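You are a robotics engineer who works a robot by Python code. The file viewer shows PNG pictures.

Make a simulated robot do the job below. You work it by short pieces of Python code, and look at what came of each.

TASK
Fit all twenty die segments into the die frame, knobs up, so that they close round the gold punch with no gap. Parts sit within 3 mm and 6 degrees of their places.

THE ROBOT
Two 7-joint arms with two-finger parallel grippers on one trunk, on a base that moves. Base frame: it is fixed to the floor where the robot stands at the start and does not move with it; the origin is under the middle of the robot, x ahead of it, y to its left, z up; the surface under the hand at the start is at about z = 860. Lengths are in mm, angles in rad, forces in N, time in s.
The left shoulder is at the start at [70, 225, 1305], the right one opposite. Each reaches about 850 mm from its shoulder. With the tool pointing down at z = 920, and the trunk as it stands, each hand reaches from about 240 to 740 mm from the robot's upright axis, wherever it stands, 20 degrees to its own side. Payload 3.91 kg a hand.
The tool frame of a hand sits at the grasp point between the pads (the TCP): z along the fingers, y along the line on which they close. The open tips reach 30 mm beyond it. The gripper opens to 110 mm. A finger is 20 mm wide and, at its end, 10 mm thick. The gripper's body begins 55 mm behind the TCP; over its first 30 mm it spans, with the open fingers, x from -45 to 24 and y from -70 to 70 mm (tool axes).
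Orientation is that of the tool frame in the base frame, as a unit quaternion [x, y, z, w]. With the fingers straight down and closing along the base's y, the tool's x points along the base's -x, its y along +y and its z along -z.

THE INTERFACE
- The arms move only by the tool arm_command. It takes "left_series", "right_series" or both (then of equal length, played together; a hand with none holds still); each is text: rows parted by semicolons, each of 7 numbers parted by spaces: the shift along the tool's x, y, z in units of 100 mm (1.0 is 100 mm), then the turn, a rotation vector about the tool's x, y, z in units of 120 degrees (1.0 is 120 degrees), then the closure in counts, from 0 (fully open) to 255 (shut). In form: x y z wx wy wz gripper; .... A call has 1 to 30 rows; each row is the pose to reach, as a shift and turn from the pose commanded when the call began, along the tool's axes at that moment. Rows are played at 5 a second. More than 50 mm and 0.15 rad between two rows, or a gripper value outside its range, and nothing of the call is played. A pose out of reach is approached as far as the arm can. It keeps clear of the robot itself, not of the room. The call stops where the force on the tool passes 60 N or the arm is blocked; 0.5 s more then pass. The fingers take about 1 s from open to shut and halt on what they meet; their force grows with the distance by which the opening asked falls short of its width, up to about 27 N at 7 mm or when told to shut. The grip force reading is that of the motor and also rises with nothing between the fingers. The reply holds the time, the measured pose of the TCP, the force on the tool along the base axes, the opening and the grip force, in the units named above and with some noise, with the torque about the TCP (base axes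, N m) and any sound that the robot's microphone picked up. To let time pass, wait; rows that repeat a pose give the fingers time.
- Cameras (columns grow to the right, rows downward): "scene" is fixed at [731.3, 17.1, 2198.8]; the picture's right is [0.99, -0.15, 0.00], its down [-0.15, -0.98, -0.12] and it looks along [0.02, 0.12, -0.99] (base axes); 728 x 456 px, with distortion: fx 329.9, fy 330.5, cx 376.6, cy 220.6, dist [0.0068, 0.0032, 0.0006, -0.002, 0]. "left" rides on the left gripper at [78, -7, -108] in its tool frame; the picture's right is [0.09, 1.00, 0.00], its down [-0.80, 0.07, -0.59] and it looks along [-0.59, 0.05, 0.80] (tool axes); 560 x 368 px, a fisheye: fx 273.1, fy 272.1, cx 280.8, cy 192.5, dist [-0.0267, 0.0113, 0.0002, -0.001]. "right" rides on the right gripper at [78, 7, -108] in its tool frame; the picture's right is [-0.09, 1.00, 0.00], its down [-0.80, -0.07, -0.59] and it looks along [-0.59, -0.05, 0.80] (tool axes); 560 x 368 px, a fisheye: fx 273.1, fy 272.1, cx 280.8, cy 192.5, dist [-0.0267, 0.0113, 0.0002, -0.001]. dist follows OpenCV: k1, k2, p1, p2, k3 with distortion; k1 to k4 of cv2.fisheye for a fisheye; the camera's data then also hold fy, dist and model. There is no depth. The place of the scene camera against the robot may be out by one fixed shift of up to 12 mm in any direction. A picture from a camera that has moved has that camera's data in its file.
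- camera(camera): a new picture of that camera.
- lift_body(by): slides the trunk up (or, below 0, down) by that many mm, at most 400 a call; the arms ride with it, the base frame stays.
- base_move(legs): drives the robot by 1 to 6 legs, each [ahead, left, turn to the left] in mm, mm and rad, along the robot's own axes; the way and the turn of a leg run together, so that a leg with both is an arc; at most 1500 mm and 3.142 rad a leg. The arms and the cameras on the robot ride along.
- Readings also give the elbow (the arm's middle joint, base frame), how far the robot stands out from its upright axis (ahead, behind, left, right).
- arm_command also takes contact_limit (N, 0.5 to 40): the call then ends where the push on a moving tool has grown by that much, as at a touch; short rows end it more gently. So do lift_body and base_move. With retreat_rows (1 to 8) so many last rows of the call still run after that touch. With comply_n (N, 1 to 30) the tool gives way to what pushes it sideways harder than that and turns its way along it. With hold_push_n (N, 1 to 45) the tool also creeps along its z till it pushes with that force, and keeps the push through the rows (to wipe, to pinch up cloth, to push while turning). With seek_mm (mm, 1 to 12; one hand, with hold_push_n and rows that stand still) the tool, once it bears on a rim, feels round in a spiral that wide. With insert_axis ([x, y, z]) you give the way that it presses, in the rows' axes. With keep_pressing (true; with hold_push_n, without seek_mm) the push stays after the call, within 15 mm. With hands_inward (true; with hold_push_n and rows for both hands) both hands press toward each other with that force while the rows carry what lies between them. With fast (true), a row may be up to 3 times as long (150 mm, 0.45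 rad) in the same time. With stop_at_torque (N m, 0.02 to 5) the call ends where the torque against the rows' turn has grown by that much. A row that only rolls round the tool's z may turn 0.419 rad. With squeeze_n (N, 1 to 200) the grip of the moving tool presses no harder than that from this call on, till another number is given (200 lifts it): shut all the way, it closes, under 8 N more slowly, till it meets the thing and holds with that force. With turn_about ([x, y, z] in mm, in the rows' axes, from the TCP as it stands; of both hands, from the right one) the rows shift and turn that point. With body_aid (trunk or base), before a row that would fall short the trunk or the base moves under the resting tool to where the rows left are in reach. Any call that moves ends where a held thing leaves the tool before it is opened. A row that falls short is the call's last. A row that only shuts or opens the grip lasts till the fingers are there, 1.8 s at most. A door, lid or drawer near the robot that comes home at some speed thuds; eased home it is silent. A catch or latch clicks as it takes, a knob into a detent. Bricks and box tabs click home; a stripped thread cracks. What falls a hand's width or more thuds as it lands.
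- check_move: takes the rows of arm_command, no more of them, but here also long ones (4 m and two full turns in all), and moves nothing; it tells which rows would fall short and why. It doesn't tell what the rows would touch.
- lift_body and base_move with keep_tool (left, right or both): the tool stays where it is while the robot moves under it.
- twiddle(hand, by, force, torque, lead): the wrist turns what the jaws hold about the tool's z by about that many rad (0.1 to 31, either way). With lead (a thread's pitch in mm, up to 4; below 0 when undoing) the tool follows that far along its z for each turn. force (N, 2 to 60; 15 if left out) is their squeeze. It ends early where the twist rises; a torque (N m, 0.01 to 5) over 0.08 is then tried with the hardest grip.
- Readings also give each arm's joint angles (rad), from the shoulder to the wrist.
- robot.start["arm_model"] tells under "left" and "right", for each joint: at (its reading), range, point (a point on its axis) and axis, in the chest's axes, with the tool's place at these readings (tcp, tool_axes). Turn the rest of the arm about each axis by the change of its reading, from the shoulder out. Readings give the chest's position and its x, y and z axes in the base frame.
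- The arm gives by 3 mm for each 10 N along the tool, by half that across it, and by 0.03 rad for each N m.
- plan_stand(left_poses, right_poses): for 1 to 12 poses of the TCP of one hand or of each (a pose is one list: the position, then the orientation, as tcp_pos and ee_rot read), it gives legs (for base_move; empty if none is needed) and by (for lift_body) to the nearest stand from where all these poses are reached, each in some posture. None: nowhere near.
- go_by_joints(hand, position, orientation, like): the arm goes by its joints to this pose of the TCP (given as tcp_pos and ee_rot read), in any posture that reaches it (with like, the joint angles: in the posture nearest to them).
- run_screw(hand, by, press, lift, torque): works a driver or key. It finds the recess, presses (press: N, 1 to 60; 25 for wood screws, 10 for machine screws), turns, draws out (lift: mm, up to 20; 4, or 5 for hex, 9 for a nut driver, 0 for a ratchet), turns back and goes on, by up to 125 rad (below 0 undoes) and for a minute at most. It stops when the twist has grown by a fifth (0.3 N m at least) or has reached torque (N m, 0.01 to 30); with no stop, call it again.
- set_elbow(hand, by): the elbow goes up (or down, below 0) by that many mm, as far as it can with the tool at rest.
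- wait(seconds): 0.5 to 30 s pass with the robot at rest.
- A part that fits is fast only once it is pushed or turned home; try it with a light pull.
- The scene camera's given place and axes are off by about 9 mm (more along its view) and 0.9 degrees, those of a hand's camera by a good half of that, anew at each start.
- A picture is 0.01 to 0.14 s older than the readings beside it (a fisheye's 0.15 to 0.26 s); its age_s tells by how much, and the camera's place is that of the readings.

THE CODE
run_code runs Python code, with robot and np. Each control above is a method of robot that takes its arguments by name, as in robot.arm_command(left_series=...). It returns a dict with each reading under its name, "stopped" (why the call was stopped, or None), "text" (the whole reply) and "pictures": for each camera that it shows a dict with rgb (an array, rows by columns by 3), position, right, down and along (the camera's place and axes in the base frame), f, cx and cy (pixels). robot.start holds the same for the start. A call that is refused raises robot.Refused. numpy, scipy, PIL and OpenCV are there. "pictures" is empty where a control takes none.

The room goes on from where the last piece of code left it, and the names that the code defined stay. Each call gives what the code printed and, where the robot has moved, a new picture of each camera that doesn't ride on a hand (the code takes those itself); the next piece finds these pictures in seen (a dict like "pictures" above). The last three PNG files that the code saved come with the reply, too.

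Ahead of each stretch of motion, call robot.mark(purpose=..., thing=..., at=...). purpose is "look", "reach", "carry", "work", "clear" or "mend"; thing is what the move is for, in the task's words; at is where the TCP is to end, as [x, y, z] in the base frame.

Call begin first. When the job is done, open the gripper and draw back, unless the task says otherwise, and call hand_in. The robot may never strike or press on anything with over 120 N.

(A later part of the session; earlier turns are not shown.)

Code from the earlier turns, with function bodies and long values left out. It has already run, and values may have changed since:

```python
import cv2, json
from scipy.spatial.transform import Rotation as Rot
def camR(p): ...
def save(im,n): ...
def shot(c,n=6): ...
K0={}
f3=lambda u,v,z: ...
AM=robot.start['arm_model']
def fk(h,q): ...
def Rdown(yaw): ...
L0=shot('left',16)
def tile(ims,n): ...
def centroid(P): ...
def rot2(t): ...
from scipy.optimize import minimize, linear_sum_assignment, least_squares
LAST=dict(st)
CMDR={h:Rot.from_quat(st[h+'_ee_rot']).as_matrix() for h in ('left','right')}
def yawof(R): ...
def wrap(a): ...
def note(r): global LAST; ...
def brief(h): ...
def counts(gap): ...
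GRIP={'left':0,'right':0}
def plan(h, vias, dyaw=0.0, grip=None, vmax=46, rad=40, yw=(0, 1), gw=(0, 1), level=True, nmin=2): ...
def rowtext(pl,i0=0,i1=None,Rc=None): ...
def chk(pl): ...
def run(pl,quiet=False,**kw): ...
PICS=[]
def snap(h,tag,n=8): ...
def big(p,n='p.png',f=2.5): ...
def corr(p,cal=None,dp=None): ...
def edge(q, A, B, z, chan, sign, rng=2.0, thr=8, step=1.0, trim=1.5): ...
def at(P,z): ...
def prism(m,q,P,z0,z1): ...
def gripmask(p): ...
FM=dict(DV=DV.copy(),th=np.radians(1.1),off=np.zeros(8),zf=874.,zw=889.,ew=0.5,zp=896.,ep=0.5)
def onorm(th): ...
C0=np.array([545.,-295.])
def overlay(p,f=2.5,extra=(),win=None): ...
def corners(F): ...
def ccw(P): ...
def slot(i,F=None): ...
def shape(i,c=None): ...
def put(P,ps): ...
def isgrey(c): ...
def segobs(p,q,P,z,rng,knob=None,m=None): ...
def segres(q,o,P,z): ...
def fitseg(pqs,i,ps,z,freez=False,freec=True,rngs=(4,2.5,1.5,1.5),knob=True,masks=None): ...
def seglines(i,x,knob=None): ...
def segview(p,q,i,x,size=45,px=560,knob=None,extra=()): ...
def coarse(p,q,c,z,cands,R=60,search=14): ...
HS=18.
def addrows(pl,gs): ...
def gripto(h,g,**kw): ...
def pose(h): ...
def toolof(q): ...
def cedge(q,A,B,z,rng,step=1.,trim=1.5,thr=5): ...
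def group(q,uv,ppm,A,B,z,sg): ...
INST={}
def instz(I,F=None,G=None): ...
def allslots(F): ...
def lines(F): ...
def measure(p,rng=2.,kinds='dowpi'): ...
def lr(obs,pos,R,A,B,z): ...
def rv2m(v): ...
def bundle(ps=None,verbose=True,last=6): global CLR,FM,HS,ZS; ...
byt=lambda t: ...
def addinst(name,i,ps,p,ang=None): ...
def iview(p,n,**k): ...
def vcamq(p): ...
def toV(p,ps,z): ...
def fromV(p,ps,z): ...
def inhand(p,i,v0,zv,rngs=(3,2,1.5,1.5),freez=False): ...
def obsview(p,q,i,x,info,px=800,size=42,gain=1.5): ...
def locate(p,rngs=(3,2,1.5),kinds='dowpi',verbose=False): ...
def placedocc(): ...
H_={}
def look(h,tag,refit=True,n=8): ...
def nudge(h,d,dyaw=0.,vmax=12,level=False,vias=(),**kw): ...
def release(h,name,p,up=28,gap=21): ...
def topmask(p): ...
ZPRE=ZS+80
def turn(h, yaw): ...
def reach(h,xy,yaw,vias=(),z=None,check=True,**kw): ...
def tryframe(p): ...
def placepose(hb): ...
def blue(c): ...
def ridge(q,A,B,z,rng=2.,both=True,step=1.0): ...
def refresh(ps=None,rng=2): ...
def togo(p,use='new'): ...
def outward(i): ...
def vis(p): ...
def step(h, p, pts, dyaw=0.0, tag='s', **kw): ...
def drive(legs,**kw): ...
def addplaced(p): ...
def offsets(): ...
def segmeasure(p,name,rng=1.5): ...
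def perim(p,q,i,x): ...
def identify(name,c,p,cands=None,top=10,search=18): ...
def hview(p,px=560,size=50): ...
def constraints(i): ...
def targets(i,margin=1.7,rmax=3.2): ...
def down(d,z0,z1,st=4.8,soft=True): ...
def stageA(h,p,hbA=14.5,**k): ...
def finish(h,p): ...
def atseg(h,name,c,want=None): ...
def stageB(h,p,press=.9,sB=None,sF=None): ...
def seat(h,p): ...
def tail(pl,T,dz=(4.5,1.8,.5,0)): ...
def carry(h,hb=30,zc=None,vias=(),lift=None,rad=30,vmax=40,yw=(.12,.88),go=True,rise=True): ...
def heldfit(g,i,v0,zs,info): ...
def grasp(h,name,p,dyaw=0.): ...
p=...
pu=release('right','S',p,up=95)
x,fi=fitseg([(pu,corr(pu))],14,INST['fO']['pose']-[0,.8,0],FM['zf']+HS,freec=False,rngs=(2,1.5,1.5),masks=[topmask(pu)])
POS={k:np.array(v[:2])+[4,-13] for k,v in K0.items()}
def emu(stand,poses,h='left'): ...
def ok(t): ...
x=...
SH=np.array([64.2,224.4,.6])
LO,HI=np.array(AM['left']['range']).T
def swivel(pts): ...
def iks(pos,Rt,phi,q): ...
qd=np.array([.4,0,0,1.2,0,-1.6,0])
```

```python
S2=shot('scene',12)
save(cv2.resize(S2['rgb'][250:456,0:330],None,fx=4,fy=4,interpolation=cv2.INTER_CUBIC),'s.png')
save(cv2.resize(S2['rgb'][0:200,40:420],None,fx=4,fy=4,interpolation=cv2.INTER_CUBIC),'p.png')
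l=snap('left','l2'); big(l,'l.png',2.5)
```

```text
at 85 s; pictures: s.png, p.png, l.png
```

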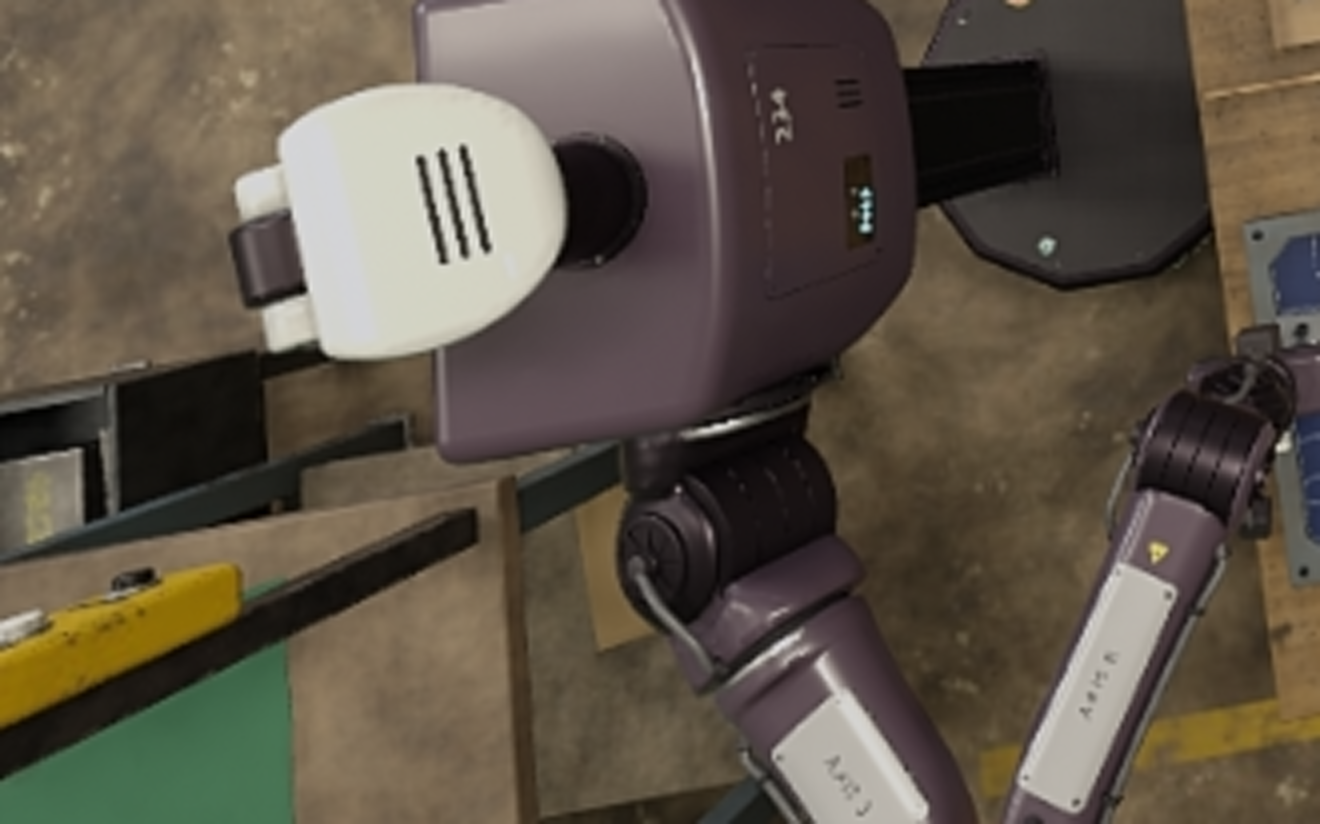

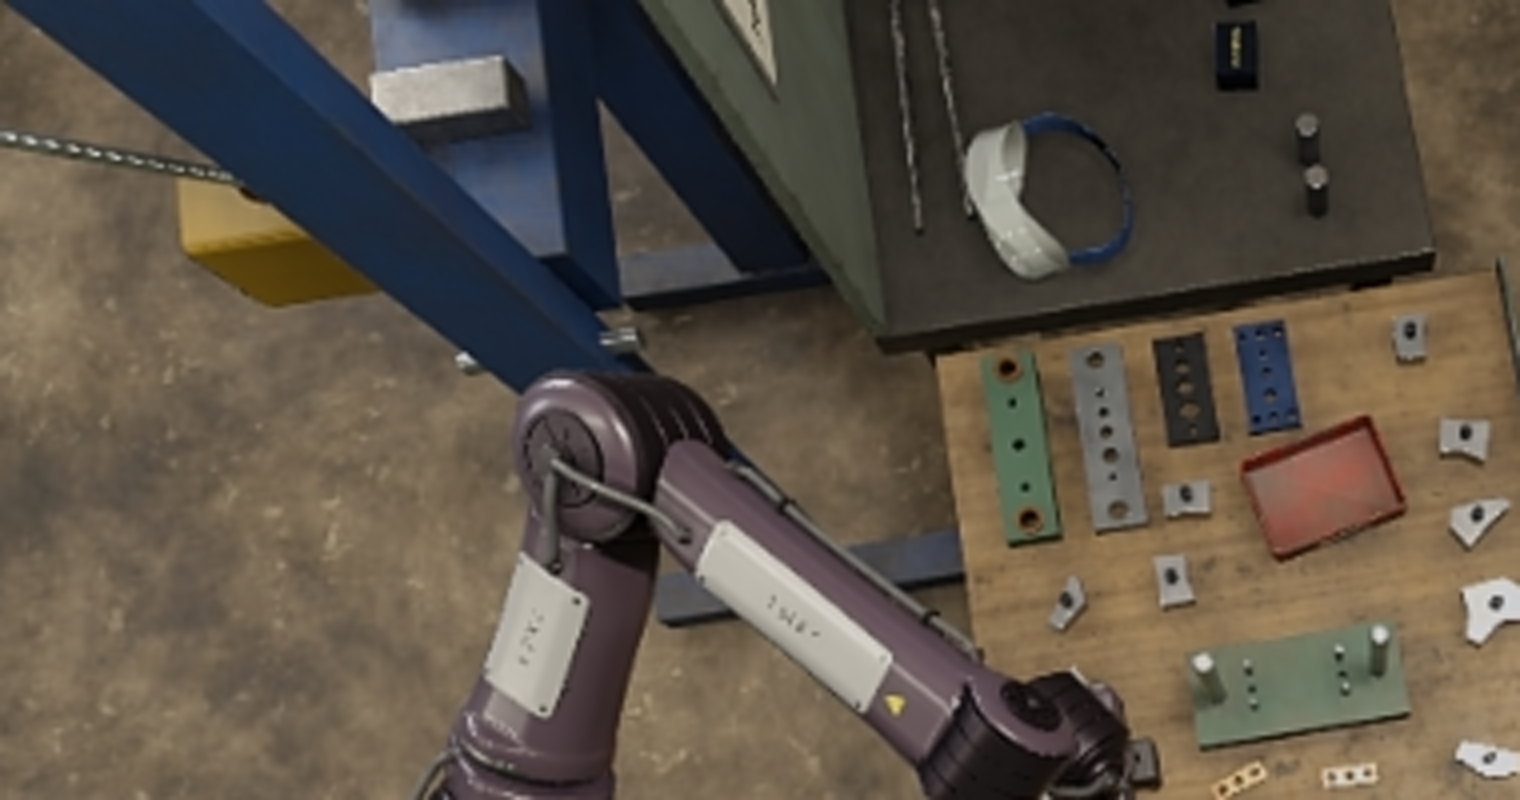

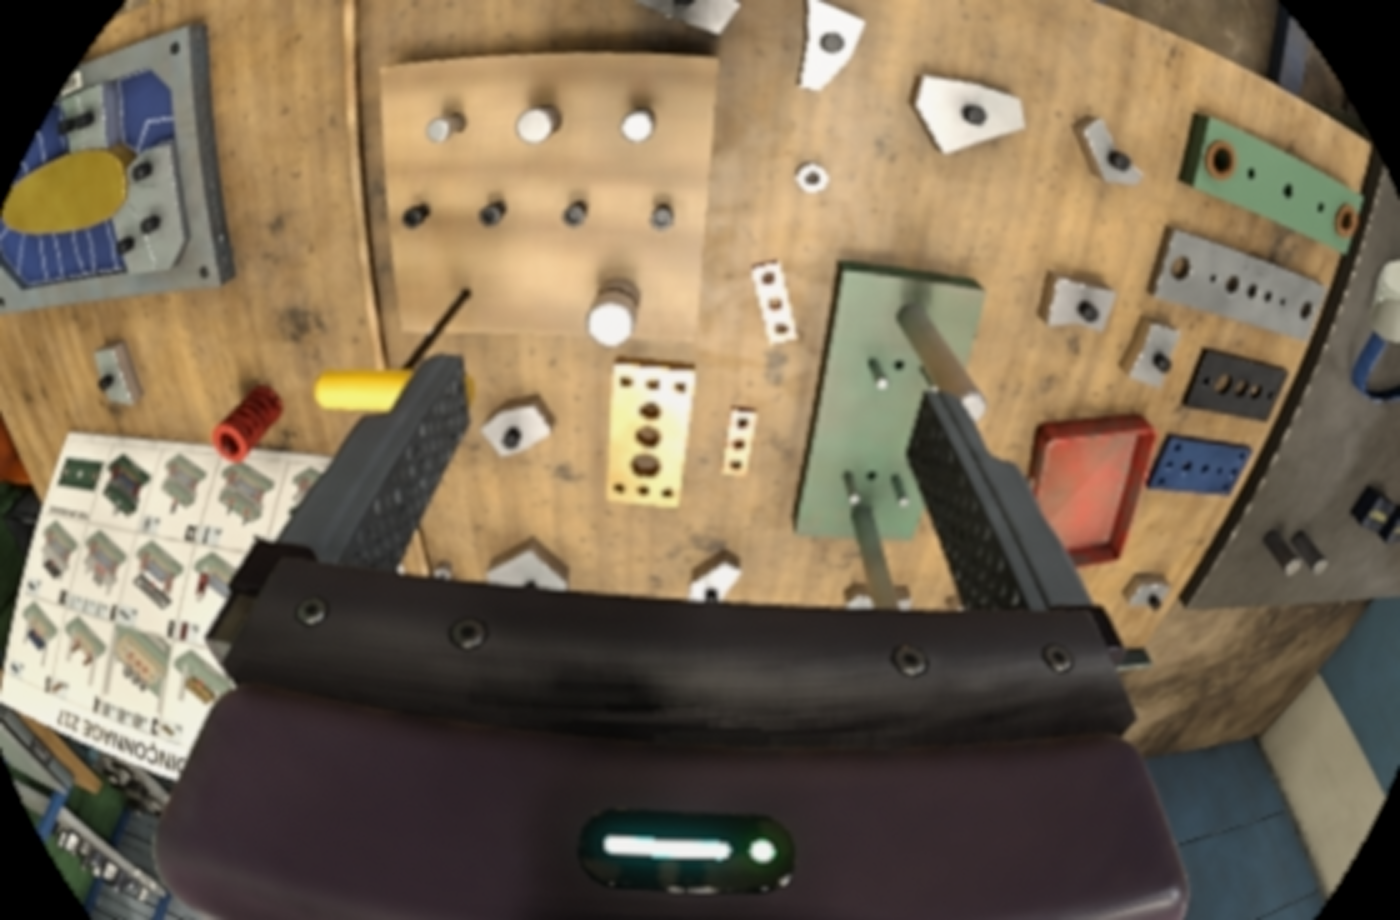

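```python
L1,L2=byt('l1'),byt('l2'); L0['occ']=[]; L2['occ']=placedocc()
def measure_far(p,rng):
    global group
    return measure(p,rng)
for rng in(3,2):
    print(measure(L0,rng),measure(L2,rng)); bundle(verbose=rng==2,last=1)
for k in 'FEGHIJ':
    s=identify(k,POS[k],L0 if k=='J' else L2,top=14)
s=identify('M',POS['M'],L2)
save(tile([iview(L0 if k=='J' else L2,k,px=420,size=50) for k in 'FEGHIJM'],4),'p.png')
```

```text
72 43
79 46
{'zf': 871.12, 'zw': 882.29, 'ew': 0.7, 'zp': 894.65, 'ep': -0.19} sd [0.46 0.45 0.04 0.45 0.04] {'ZS': 878.4, 'HS': 19.49, 'CLR': 0.37} [0.47 0.09 0.03] maxsd DV 1.91
left [ 4.13 -0.99 -2.32] [-0.1  -0.53  0.01] sd [0.43 0.47 0.7 ] [0.13 0.11 0.08]
right [-2.78 -0.01  9.08] [-0.68 -0.37  0.53] sd [0.17 0.24 0.4 ] [0.02 0.04 0.05]
  l2 left 46 mad 0.32 [-0.25 -0.22 -0.08] [-0.01  0.01 -0.02]
F [(0.99, 4, 272, 1273, 0.17), (0.76, 1, 267, 1255, 0.33), (0.72, 12, 263, 1098, 0.26), (0.67, 8, 8, 1088, 0.43), (0.66, 11, 81, 1030, 0.35)] [630.5 501.8]
E [(0.93, 1, 351, 1087, 0.2), (0.87, 13, 170, 1065, 0.39), (0.85, 2, 173, 1092, 0.41), (0.82, 4, 174, 1014, 0.3), (0.79, 1, 167, 1034, 0.21)] [657.8 586.3]
G [(0.99, 17, 135, 668, 0.24), (0.71, 3, 229, 515, 0.23), (0.53, 3, 53, 472, 0.27), (0.5, 10, 52, 192, 0.23), (0.49, 5, 52, 235, 0.16)] [520.5 493.3]
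H [(1.0, 6, 309, 2314, 0.14), (0.52, 11, 259, 1813, 0.41), (0.5, 1, 83, 1550, 0.39), (0.48, 7, 342, 1748, 0.1), (0.48, 10, 76, 1583, 0.3)] [517.6 384.7]
I [(0.97, 8, 253, 1319, 0.15), (0.73, 7, 220, 1147, 0.17), (0.66, 10, 168, 1193, 0.3), (0.6, 3, 339, 1070, 0.21), (0.55, 4, 3, 1055, 0.2)] [491.1 293.6]
J [(1.01, 5, 252, 1521, 0.23), (0.64, 5, 67, 1472, 0.14), (0.59, 11, 232, 1607, 0.35), (0.54, 2, 62, 1415, 0.19), (0.53, 10, 52, 1430, 0.13)] [472.4 209.4]
M [(1.0, 13, 299, 1229, 0.13), (0.93, 13, 119, 1191, 0.26), (0.81, 2, 121, 1145, 0.35), (0.74, 1, 119, 1083, 0.27), (0.7, 2, 304, 1149, 0.26)] [774.1 106.6]
at 85 s; pictures: p.png
```

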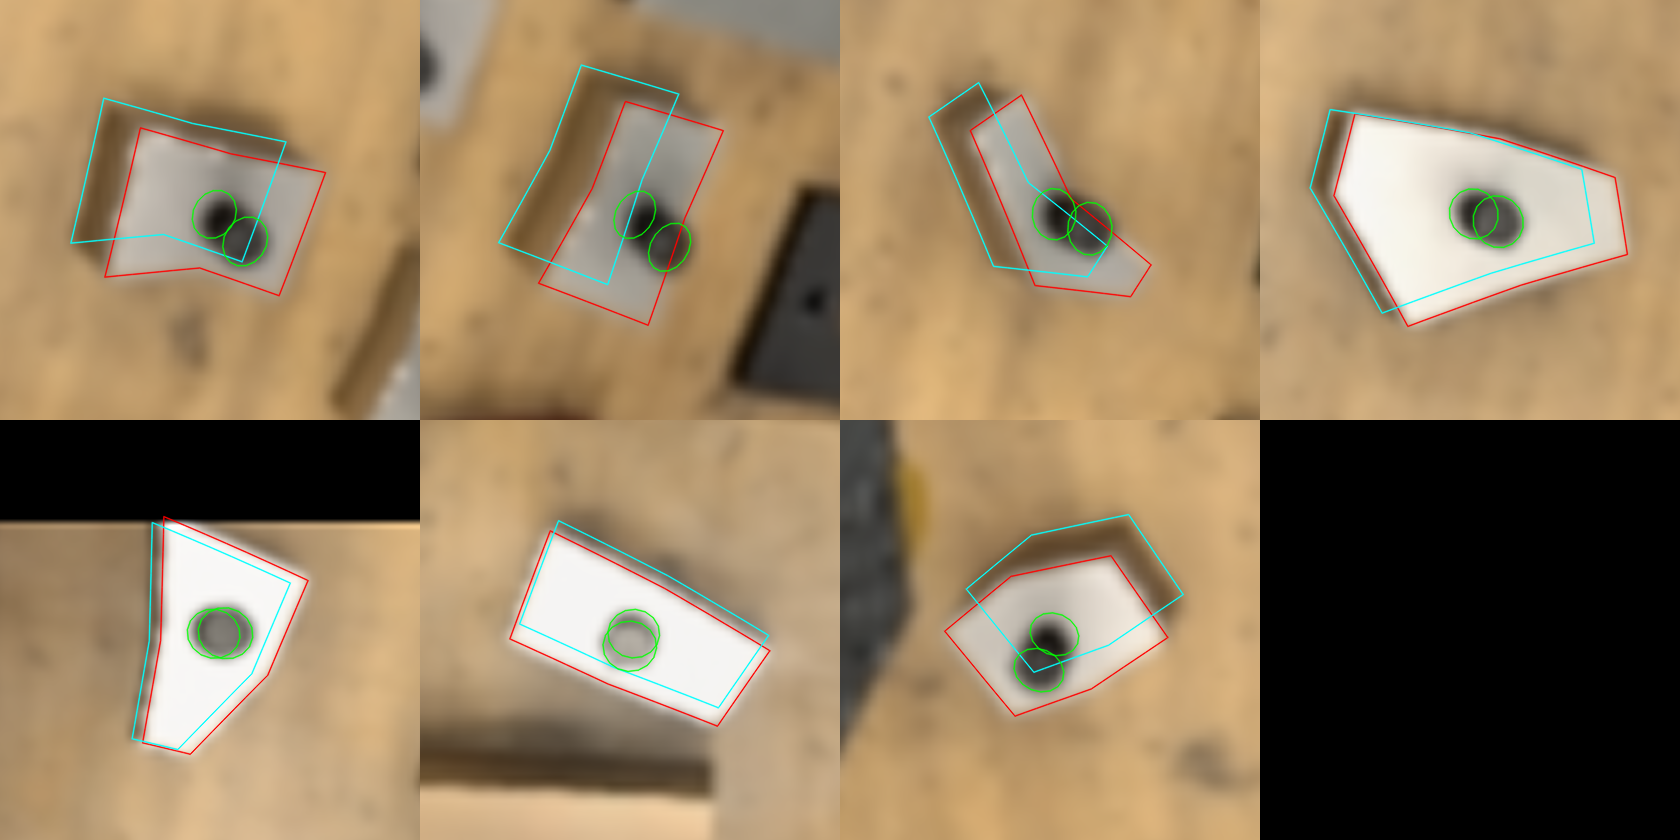

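```python
OUT=np.array([22.,22,22,22,11.2])
def outer(F,O=None):
    O=OUT if O is None else O; N=onorm(F['th'])[::2]; o=F['off'][::2]+O[:4]
    return np.array([C0+np.linalg.solve(np.array([N[k-1],N[k]]),np.array([o[k-1],o[k]])) for k in range(4)]),F['zf']+O[4]
def outobs(p,rng):
    q=corr(p); P,z=outer(FM); m=gripmask(p); obs=[]
    for (Po,z0,z1) in p.get('occ',[]): prism(m,q,Po,max(z0,z),z1)
    prism(m,q,FM['DV'][:,0],z,FM['zp']); m=cv2.dilate(m,np.ones((7,7)))
    for k in range(4):
        A,B=P[k],P[(k+1)%4]; e=(B-A)/np.linalg.norm(B-A); nl=np.array([-e[1],e[0]]); slope=(q['position'][:2]-A)@nl/(q['position'][2]-z)
        if slope<.03: continue      # only where the top's edge stands against the bench
        uv,ppm,X=edge(q,A,B,z,lambda V:(V[...,2]-V[...,0])/(V.mean(-1)+15)*130,1,rng,6,trim=3)
        if len(uv)==0: continue
        ui=uv.round().astype(int); kk=(m[ui[:,1],ui[:,0]]==0)&(ppm>.5)&(((X-q['position'])@q['along'])>.5*np.linalg.norm(X-q['position'],axis=1))
        obs+=[(96+k,vc,w) for vc,w in group(q,uv[kk],ppm[kk],A,B,z,.4)]
    return obs
ps=[p for p in PICS if 'obs' in p and p['cam']=='right']
for rng in(5,3,2):
    OB=[outobs(p,rng) for p in ps]
    def fn(O):
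        P,z=outer(FM,O); r=[]
        for p,o in zip(ps,OB):
            if o:
                q=corr(p); r.append(lr((np.array([a[0]-96 for a in o]),np.array([a[1] for a in o]),np.array([a[2] for a in o])),q['position'],camR(q),P,np.roll(P,-1,0),z))
        return np.concatenate(r)
    s=least_squares(fn,OUT,loss='cauchy',f_scale=1.5); OUT=s.x; print(OUT.round(2),len(s.fun),np.median(np.abs(s.fun)).round(2),np.bincount([a[0]-96 for o in OB for a in o]))
_lines96=lines; _measure96=measure
def lines(F):
    A,B,z=_lines96(F); P,zo=outer(F); return np.vstack([A,P]),np.vstack([B,np.roll(P,-1,0)]),np.r_[z,[zo]*4]
def measure(p,rng=2.,kinds='dowpix'):
    _measure96(p,rng,kinds)
    if 'x' in kinds:
        o=outobs(p,rng)
        if o: l,vc,w=p['obs']; p['obs']=(np.r_[l,[a[0] for a in o]].astype(int),np.vstack([vc]+[a[1] for a in o]),np.r_[w,[a[2] for a in o]])
    return len(p['obs'][0])
locate.__defaults__=((3,2,1.5),'dowpix',False)
for t in('hovN2','hovO2','aP','aQ','aS'):
    a=dict(byt(t)); f=lambda a:(toolof(corr(a))[0]+toolof(corr(a))[1]@[0,0,50]); ref=f(a); a['dp']=np.zeros(6); i=locate(a,kinds='px'); print(t,i['n'],(f(a)-ref).round(2))
def join(pa,pb):
    n=max(len(pa['P']),len(pb['P']))
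    for pl in(pa,pb):
        k=n-len(pl['P'])
        if k: addrows(pl,[pl['g'][-1]]*k)
    return pa,pb
print(chk(plan('left',[[658,586,1060],[658,586,914]],turn('left',-99))))
b=np.array(LAST['robot x, y, heading'][:2])
for loc in((300,-370,1020),(330,-400,1020),(360,-430,1020)): print(loc,chk(plan('right',[[loc[0]+b[0],loc[1]+b[1],loc[2]]])))
```

```text
[21.86 22.06 22.17 22.35 11.  ] 554 0.37 [192 130 224   8]
[21.86 22.06 22.17 22.35 10.99] 555 0.37 [192 131 224   8]
[21.86 22.06 22.17 22.35 10.99] 555 0.37 [192 131 224   8]
hovN2 32 [ 0.06 -0.09  0.12]
hovO2 18 [0.03 0.76 0.05]
aP 39 [ 0.11 -0.1   0.03]
aQ 56 [ 0.19  0.02 -0.17]
aS 19 [-0.07 -0.66 -0.05]
every row is in reach
(300, -370, 1020) right hand would fall short: row 5, 6 (row 5: joint 3, 5 at its end (1 is at the shoulder); short by 29.0 mm and 0.0 rad; another posture of the arm reaches the last pose; with body_aid the robot looks for a place from which the rows are in reach)
(330, -400, 1020) right hand would fall short: row 5, 6, 7 (row 5: joint 3, 5 at its end (1 is at the shoulder); short by 5.0 mm and 0.0 rad; another posture of the arm reaches the last pose; with body_aid the robot looks for a place from which the rows are in reach)
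(360, -430, 1020) right hand would fall short: row 7, 8 (row 7: joint 3, 5 at its end (1 is at the shoulder); short by 12.0 mm and 0.0 rad; another posture of the arm reaches the last pose; with body_aid the robot looks for a place from which the rows are in reach)
at 85 s; pictures: scene
```

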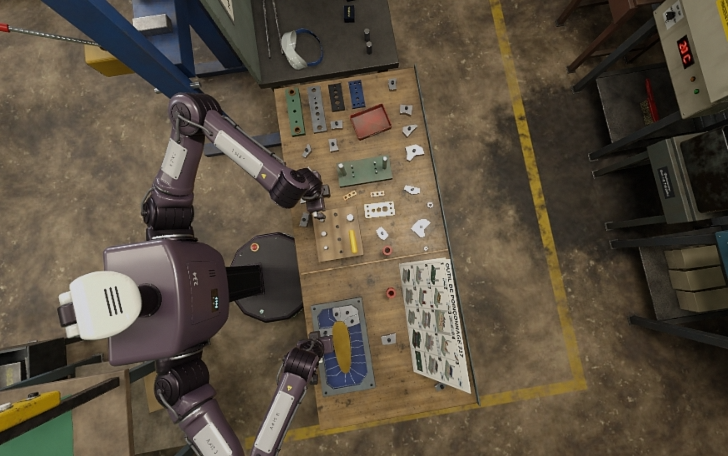

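```python
pr=plan('right',[[335+b[0],-355+b[1],1020]],vmax=15); print(chk(pr))
pl=plan('left',[[645,510,1115],[658,586,1030],[658,586,ZPRE]],turn('left',-99),grip=counts(34),gw=(.1,.8),rad=70); print(chk(pl),len(pl['P']),len(pr['P']))
join(pl,pr); tl,Rl=rowtext(pl); tr,Rr=rowtext(pr)
robot.mark(purpose='reach',thing='die segment',at=[658,586,914])
r=robot.arm_command(left_series=tl,right_series=tr); note(r); CMDR['left'],CMDR['right']=Rl,Rr; GRIP['left']=counts(34); brief('left'); brief('right'); print(LAST['stands out'])
p,im1=atseg('left','E',INST['E']['pose'])
big(p,'r.png',2.5)
```

```text
every row is in reach
every row is in reach 15 12
t=89.7 left pos=[657.54341577 585.09690472 956.31326254] yaw=-99.0 tilt=[-0.07  0.07] gap=34.0 gf=0.0 F=[-0.2, 0.3, -0.8] q=[1.569, 0.761, -2.353, 0.496, -1.124, 0.667, -0.262] elbow=[409.5, 418.1, 1290.0] stopped=None
t=89.7 right pos=[ 446.08120531 -356.97709672 1018.68919244] yaw=89.7 tilt=[ 0.02 -0.23] gap=21.5 gf=0.0 F=[-0.3, 0.5, 0.4] q=[2.424, 1.525, -2.522, 2.232, -1.473, -0.038, 0.691] elbow=[212.8, -523.6, 1313.6] stopped=None
[601.0, 265.0, 689.0, 593.0]
E [(0.96, 1, 352, 1073, 0.18), (0.62, 13, 174, 1021, 0.4), (0.54, 2, 183, 1061, 0.45), (0.53, 2, 358, 1062, 0.49), (0.53, 1, 165, 1052, 0.2)] [656.2 588.5]
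at 90 s; pictures: scene, q.png, r.png
```

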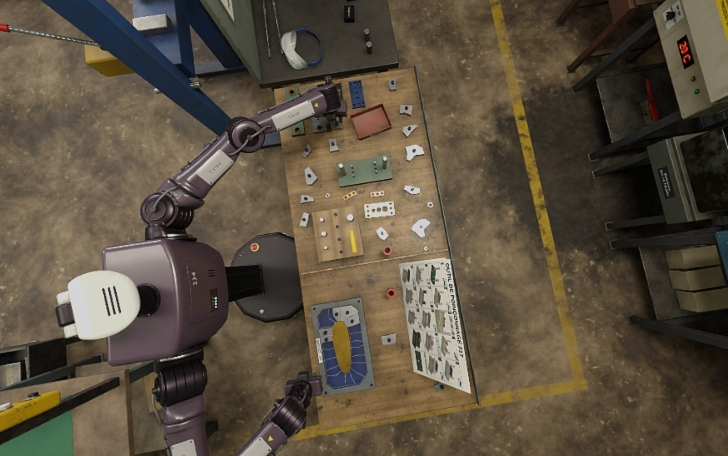

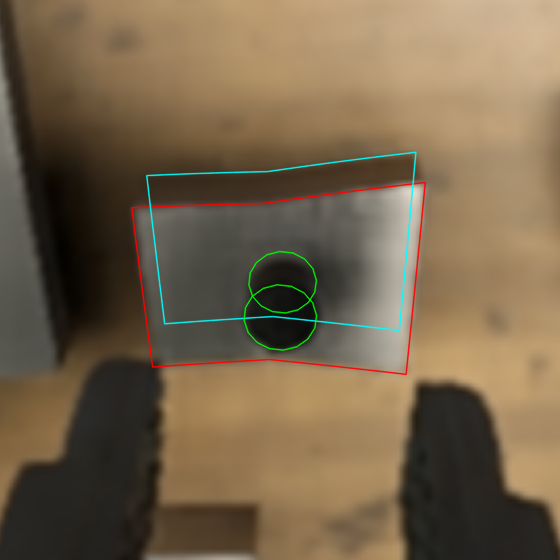

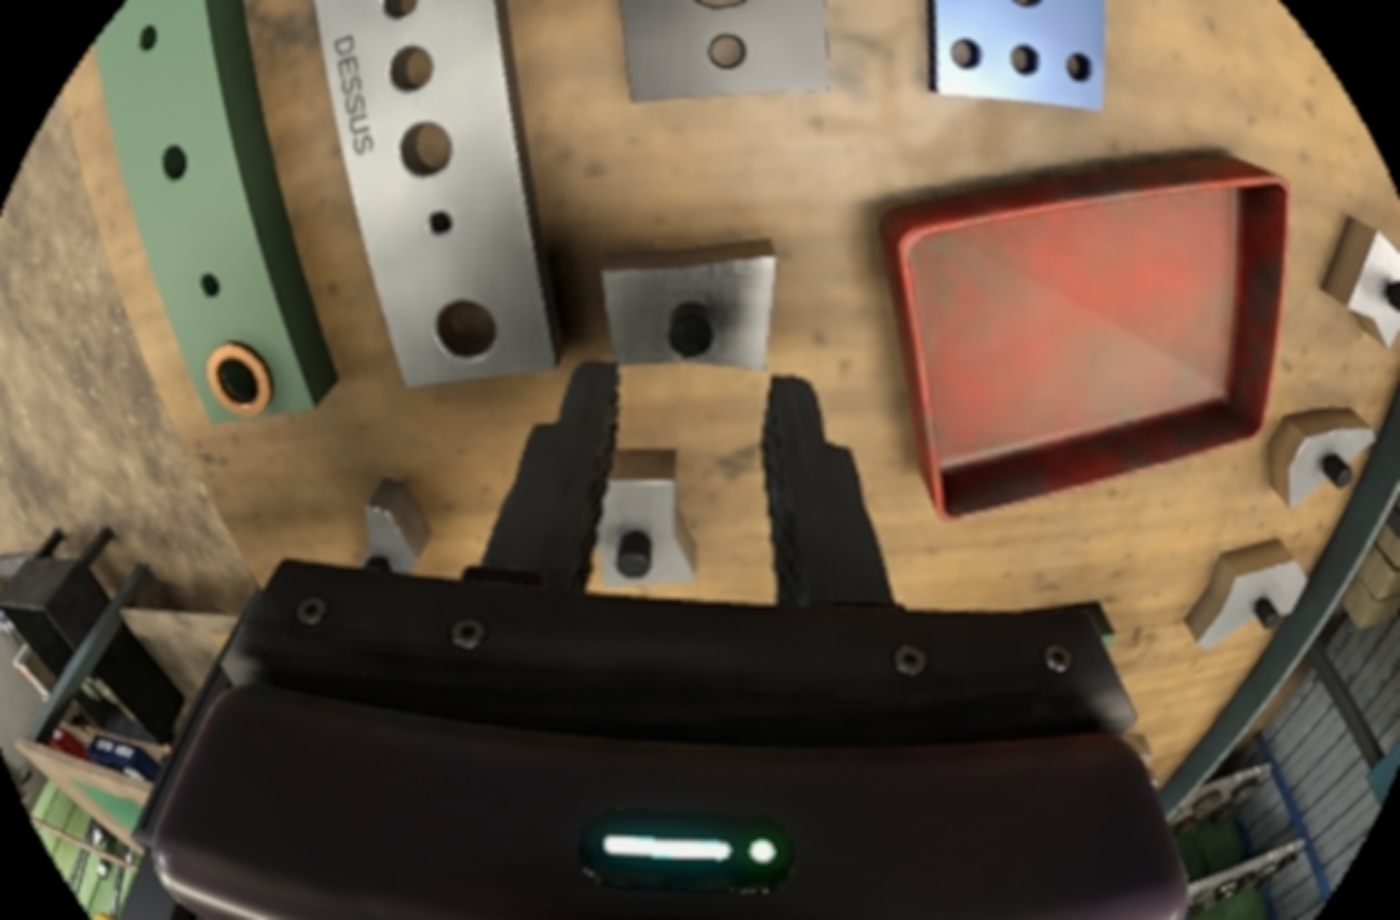

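```python
def leg(x,y,psi):
    b=LAST['robot x, y, heading']; th=wrap(np.radians(psi)-b[2]); d=rot2(-b[2])@(np.array([x,y])-b[:2])
    V=lambda t:np.eye(2) if abs(t)<1e-6 else np.array([[np.sin(t),np.cos(t)-1],[1-np.cos(t),np.sin(t)]])/t
    u=np.linalg.solve(V(th),d); path=[(np.array(b[:2])+rot2(b[2])@V(th*s)@u*s,b[2]+th*s) for s in np.linspace(0,1,21)]
    return [float(u[0]),float(u[1]),float(th)],path
def sweep(path,P):
    b=LAST['robot x, y, heading']; l=rot2(-b[2])@(np.array(P[:2])-b[:2]); return np.array([c+rot2(a)@l for c,a in path])
TALL=[((652,372),(652,372),1012),((817,385),(817,385),1012),((660,38),(660,135),1032),((752,-125),(752,-125),938),((757,28),(757,28),938),((652,185),(652,185),945),((540,80),(540,200),935)]
def clear(P3,drop=57):
    # least side distance of the fingers / held segment to the tall things they are not above
    best=(999,None)
    for X in P3:
        for a,b_,z in TALL:
            if X[2]-drop<z+12:
                a=np.array(a,float); b_=np.array(b_,float); t=np.clip((X[:2]-a)@(b_-a)/max((b_-a)@(b_-a),1e-9),0,1); d=np.linalg.norm(X[:2]-a-t*(b_-a))
                if d<best[0]: best=(round(float(d)),tuple(a))
        if -440-60<X[1]<-25+60 and X[2]-drop<1150:
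            d=822+max(X[2]-drop-860,0)*.5-X[0]; d=np.hypot(max(d,0),max(X[1]+25,-440-X[1],0))
            if d<best[0]: best=(round(float(d)),'poster')
    return best
def gobase(x,y,psi,drop=57):
    L,path=leg(x,y,psi); lp=pose('left')[0]; S=sweep(path,lp); c=clear(at(S,lp[2]),drop)
    print('leg',np.round(L,2),'max base x',round(max(c_[0] for c_,a in path)),'hand clear',c,'hand ends',S[-1].round())
    assert c[0]>70 and max(c_[0] for c_,a in path)<158
    return drive([L])
def local(xy,stand):
    # where the hand must be now, so that it is at xy once the base is at that stand
    b=LAST['robot x, y, heading']; return np.array(b[:2])+rot2(b[2]-np.radians(stand[2]))@(np.array(xy[:2])-stand[:2])
def move(h,vias,dyaw=0.,drop=57,**kw):
    pl=plan(h,vias,dyaw,**kw); t=chk(pl); D=np.vstack([np.linspace(a,b,5) for a,b in zip(np.vstack([pl['p0'],pl['P'][:-1]]),pl['P'])]); c=clear(D,drop); print('rows',len(pl['P']),'clear',c)
    assert t=='every row is in reach',t
    assert c[0]>70
    r=run(pl); assert not r['stopped']; return r
for n in 'F': segmeasure(p,n,3)
for n in 'EFGHI': segmeasure(L2,n,2)
for n in 'EFGHIJ': segmeasure(L0,n,2)
bundle(last=1)
g=grasp('left','E',p); save(hview(g,700),'q.png')
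FR1=(145,0,-35); T,yaw=placepose(0); print(T,yaw)
robot.mark(purpose='carry',thing='die segment',at=[float(v) for v in T])
w=local([565,-235],FR1); p0=pose('left')[0]; print(w)
move('left',[[p0[0],p0[1],1000],[560,440,1020],[w[0],w[1],1020]],turn('left',yaw+35),rad=60,yw=(.15,1))
gobase(*FR1)
p,e,hb=carry('left',rise=False,zc=1000)
save(np.hstack([hview(g),hview(p)]),'p.png'); save(overlay(p,3),'r.png')
```

```text
{'zf': 870.76, 'zw': 881.94, 'ew': 0.7, 'zp': 894.32, 'ep': -0.18} sd [0.4  0.4  0.04 0.4  0.04] {'ZS': 878.01, 'HS': 19.5, 'CLR': 0.34} [0.41 0.09 0.02] maxsd DV 1.91
left [ 4.19 -0.75 -2.51] [-0.05 -0.5  -0.02] sd [0.38 0.43 0.58] [0.12 0.08 0.06]
right [-2.79 -0.12  9.2 ] [-0.68 -0.36  0.52] sd [0.17 0.22 0.37] [0.02 0.03 0.04]
  preE left 22 mad 0.23 [ 0.32 -1.03  0.83] [-0.04 -0.01  0.  ]
t=91.7 left pos=[657.37553595 587.46211561 912.35404013] yaw=-98.9 tilt=[-0.16 -0.1 ] gap=12.5 gf=27.2 F=[0.2, -1.1, 0.6] q=[1.421, 0.693, -2.393, 0.363, -0.998, 0.771, -0.197] elbow=[420.3, 404.3, 1254.2] stopped=None
held slot 1 None z: [-34.34 -36.2  -35.19 -37.09] -> -35.58 v [-0.84 -0.1 ] 91.59 before [ 0.69 -0.49] 91.29 81 0.9
[ 611.22266217 -244.95974898  925.84311242] -91.59431232114385
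[590.12409545  43.78565347]
rows 17 clear (70, (np.float64(660.0), np.float64(38.0)))
Traceback (most recent call last):
  File "code56", line 43, in <module>
    move('left',[[p0[0],p0[1],1000],[560,440,1020],[w[0],w[1],1020]],turn('left',yaw+35),rad=60,yw=(.15,1))
    ~~~~^^^^^^^^^^^^^^^^^^^^^^^^^^^^^^^^^^^^^^^^^^^^^^^^^^^^^^^^^^^^^^^^^^^^^^^^^^^^^^^^^^^^^^^^^^^^^^^^^^^
  File "code56", line 33, in move
    assert c[0]>70
           ^^^^^^^
AssertionError
at 92 s; pictures: scene, q.png
```

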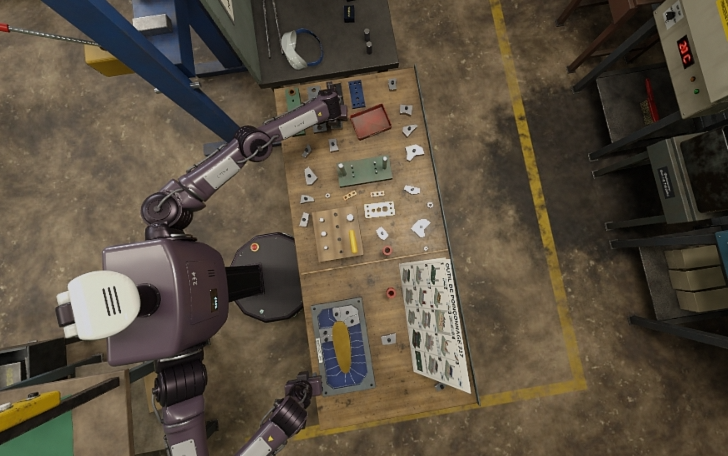

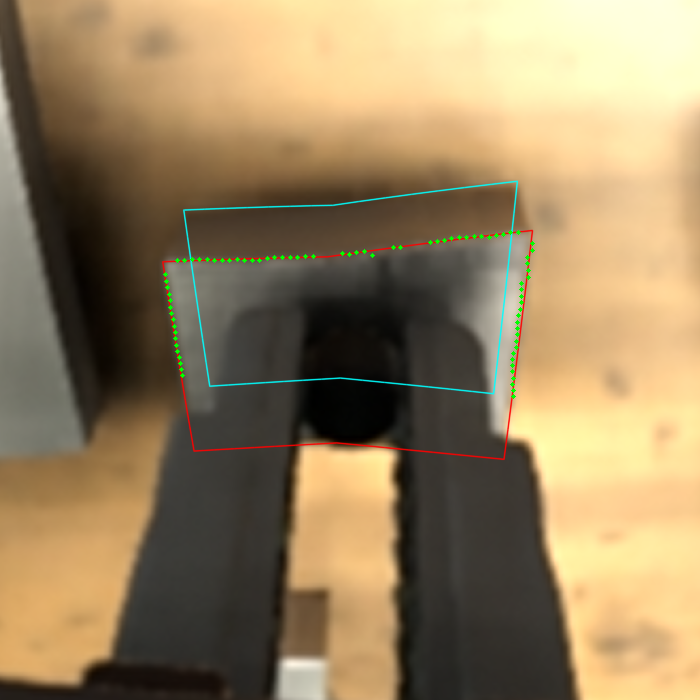

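```python
w=local([535,-215],FR1); p0=pose('left')[0]; print(w)
move('left',[[p0[0],p0[1],1000],[555,440,1020],[w[0],w[1],1020]],turn('left',yaw+35),rad=60,yw=(.15,1))
gobase(*FR1)
p,e,hb=carry('left',rise=False,zc=1000)
save(np.hstack([hview(g),hview(p)]),'p.png'); save(overlay(p,3),'r.png')
```

```text
[554.07499676  43.10559184]
rows 17 clear (97, (np.float64(652.0), np.float64(372.0)))
t=96.3 left pos=[ 554.0776838    45.32994397 1020.61106795] yaw=-56.5 tilt=[0.1  0.17] gap=12.5 gf=27.2 F=[0.0, -1.0, -2.2] q=[1.843, 0.337, -1.955, 1.806, -1.23, 0.18, 2.037] elbow=[465.9, 302.5, 1380.4] stopped=None
leg [31.98 13.03 -0.61] max base x 145 hand clear (102, (np.float64(660.0), np.float64(38.0))) hand ends [ 536. -213.]
base [149.9, 0.4, -0.609] t 98.2 None [497.0, 265.0, 371.0, 597.0] [533.2, -209.4, 1021.0] [214.3, -483.3, 1019.8]
t=100.9 left pos=[ 612.39005056 -243.99751958  955.16973592] yaw=-91.8 tilt=[-0.21 -0.06] gap=12.5 gf=27.0 F=[0.2, 0.7, -2.6] q=[1.714, 0.241, -2.08, 1.414, -1.115, 0.209, 1.763] elbow=[605.9, 23.5, 1337.5] stopped=None
hovE {'n': 71, 'mad': 0.48, 'dp': array([-0.66,  1.13,  0.75]), 'dr': array([-0.02,  0.08, -0.02])} | inhand change [-0.16 -0.18] -0.16 82 1.0 | to go [-0.16 -2.01] 0.19 bottom over floor 30.1 tilt [-0.29 -0.08]
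at 101 s; pictures: scene, p.png, r.png
```

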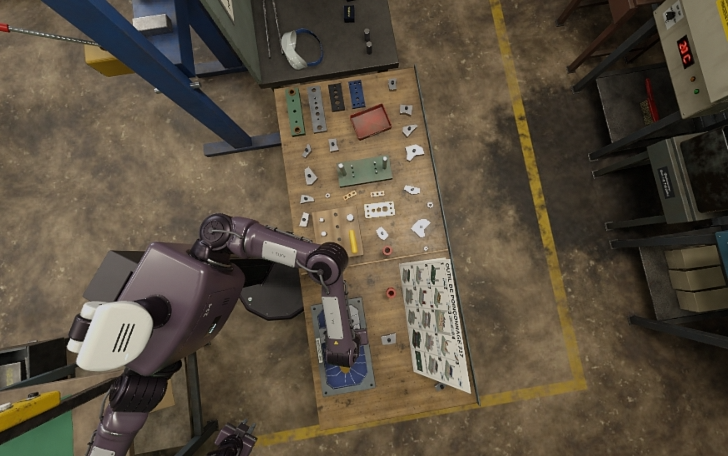

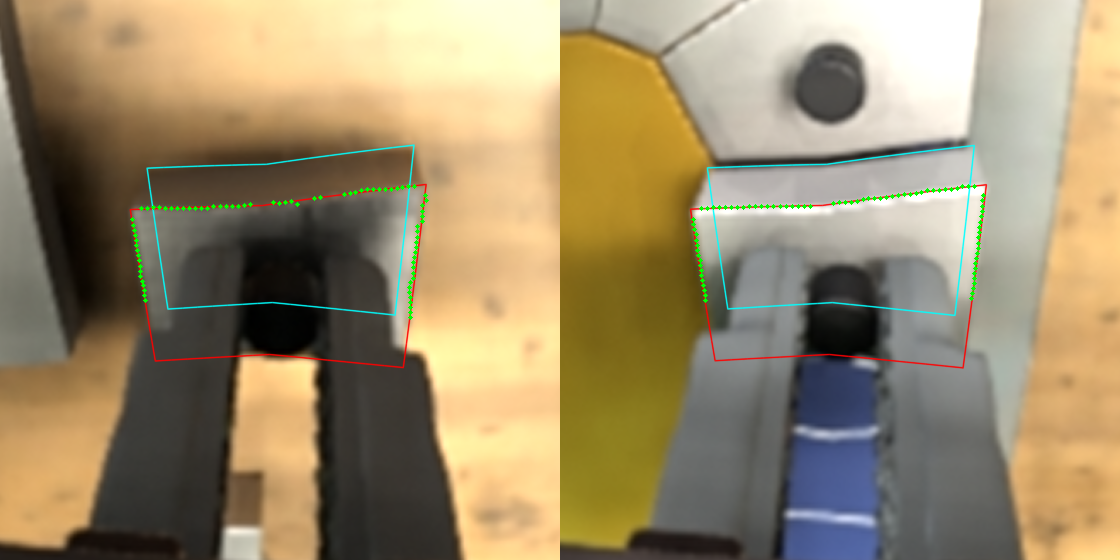

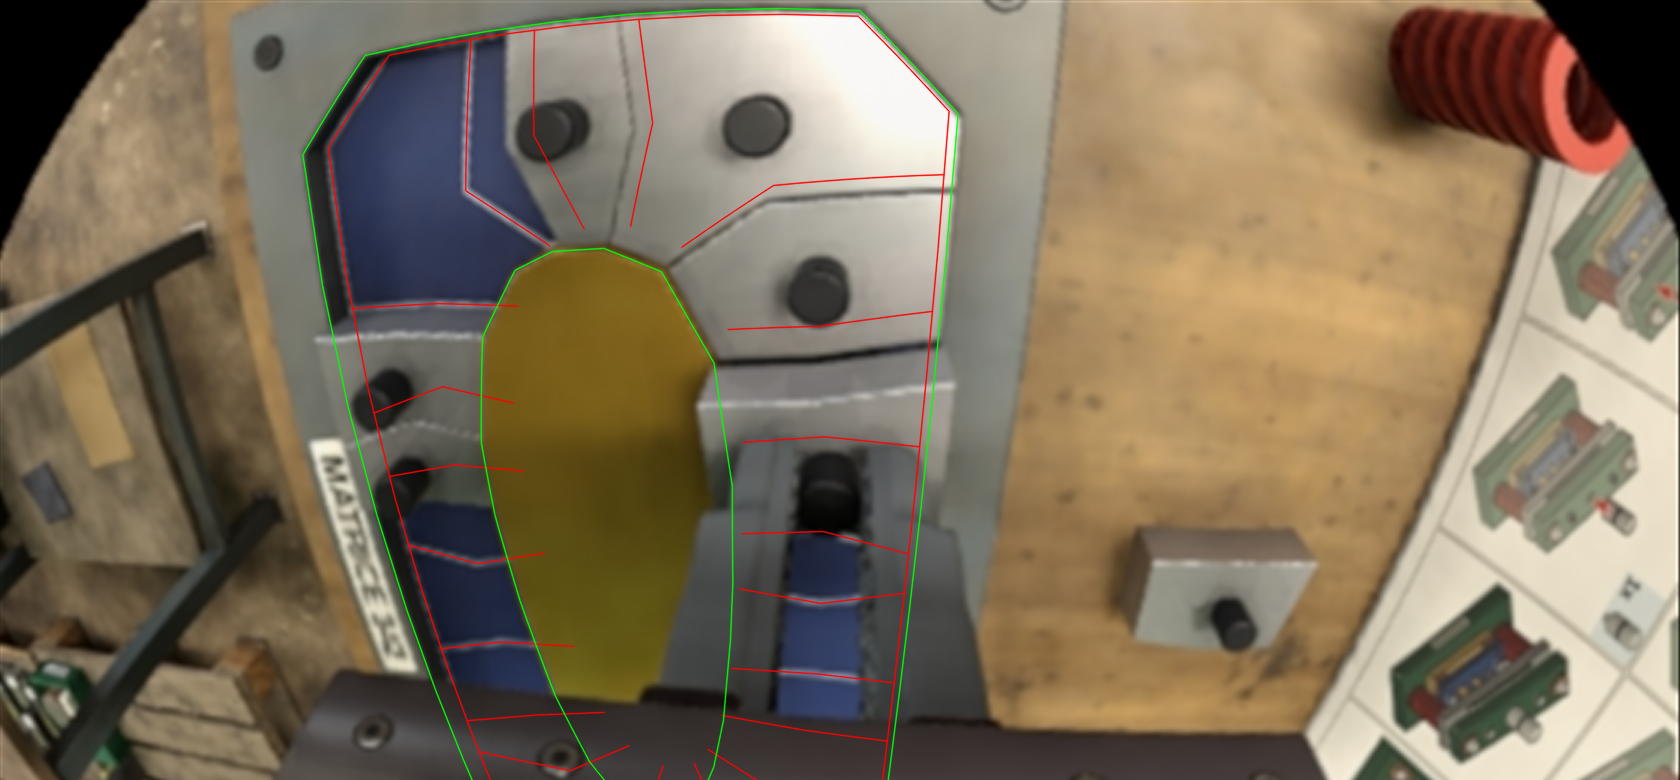

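```python
segmeasure(p,'R',3); addplaced(p); bundle(last=1)
def refit(p):
    xh,zv=heldfit(H_['held'],H_['slot'],np.r_[H_['v'][0]-.4,H_['v'][1:]],H_['zs'][:3],'obs' in H_['held']); H_.update(v=xh[:3].copy(),zv=zv)
    p['x_'],p['fi_']=inhand(p,H_['slot'],H_['v'],zv,(2,1.5,1.5))
refit(p)
def toward(i):
    C=constraints(i); n=outward(i); t=np.array([-n[1],n[0]]); kinds={k for k,m,c in C}
    if not('n' in kinds and 'f' in kinds): return 0
    return np.sign((sum([m for k,m,c in C if k=='n'])-sum([m for k,m,c in C if k=='f']))@t)
def seat(h,p,least=.3,most=.7):
    p,r=stageA(h,p); e,hb=togo(p)
    if not r['stopped'] and 12<hb<19.5:
        i=H_['slot']; sg=toward(i); sF=targets(i)[4]
        if sg: sF=sg*np.clip(sg*sF,least,most)
        p,r=stageB(h,p,sF=sF); e,hb=togo(p)
    return p,e,hb
p,e,hb=seat('left',p)
save(hview(p,800),'p.png')
```

```text
{'zf': 870.84, 'zw': 882.02, 'ew': 0.68, 'zp': 894.38, 'ep': -0.19} sd [0.38 0.38 0.04 0.38 0.04] {'ZS': 878.08, 'HS': 19.58, 'CLR': 0.33} [0.39 0.08 0.02] maxsd DV 1.91
left [ 4.2  -1.01 -3.04] [-0.13 -0.52 -0.04] sd [0.31 0.31 0.49] [0.07 0.06 0.05]
right [-2.81 -0.11  9.15] [-0.69 -0.36  0.51] sd [0.17 0.22 0.35] [0.02 0.03 0.04]
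  hovE left 141 mad 0.48 [-0.59  0.9   0.49] [-0.    0.06 -0.  ]
held slot 1 False z: [-34.34 -36.2  -35.19 -36.78] -> -35.58 v [-1.01 -0.18] 91.64 before [-1.24 -0.1 ] 91.59 83 0.93
slot 1 A [ 1.5 -1.3] margin 1.71 sB -0.25 sF 0.15 t [-0.11  0.99] [('n', 0.29), ('n', 0.3)]
to go [-0.03 -2.18] 0.29 hb 29.67
aE {'n': 65, 'mad': 0.42, 'dp': array([-1.53,  0.61,  1.26]), 'dr': array([ 0.1 ,  0.07, -0.  ])} | inhand change [-0.12 -0.18] -0.18 84 1.0 | to go [-0.08  0.97] -0.32 bottom over floor 15.2 tilt [-0.26  0.04]
   asked [  1.47  -3.48 -15.17] 0.29 got [ -0.11  -2.99 -14.48] 0.45 F [0.7, -0.9, -1.5] T [0.0, 0.0, 0.03] t 102.3 
to go [0.1  0.85] -0.15 hb 15.2
slot 1 A [ 1.5 -1.3] margin 1.71 sB -0.25 sF 0.15 t [-0.11  0.99] [('n', 0.29), ('n', 0.3)]
slot 1 A [ 1.5 -1.3] margin 1.71 sB -0.25 sF 0.15 t [-0.11  0.99] [('n', 0.29), ('n', 0.3)]
to go [0.1  0.85] -0.15 hb 15.2
bE {'n': 66, 'mad': 0.43, 'dp': array([-1.28,  2.57,  0.89]), 'dr': array([ 0.13,  0.1 , -0.03])} | inhand change [ 0.28 -0.24] -0.34 75 0.97 | to go [0.2  0.02] -0.33 bottom over floor 0.2 tilt [-0.2  -0.01]
   asked [ -0.8    1.05 -16.4 ] 0.0 got [ -0.28   0.96 -15.  ] 0.01 F [1.0, -0.6, 1.0] T [0.02, -0.05, -0.03] t 104.0 
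to go [0.45 0.29] 0.01 hb 0.2
at 104 s; pictures: scene, p.png
```

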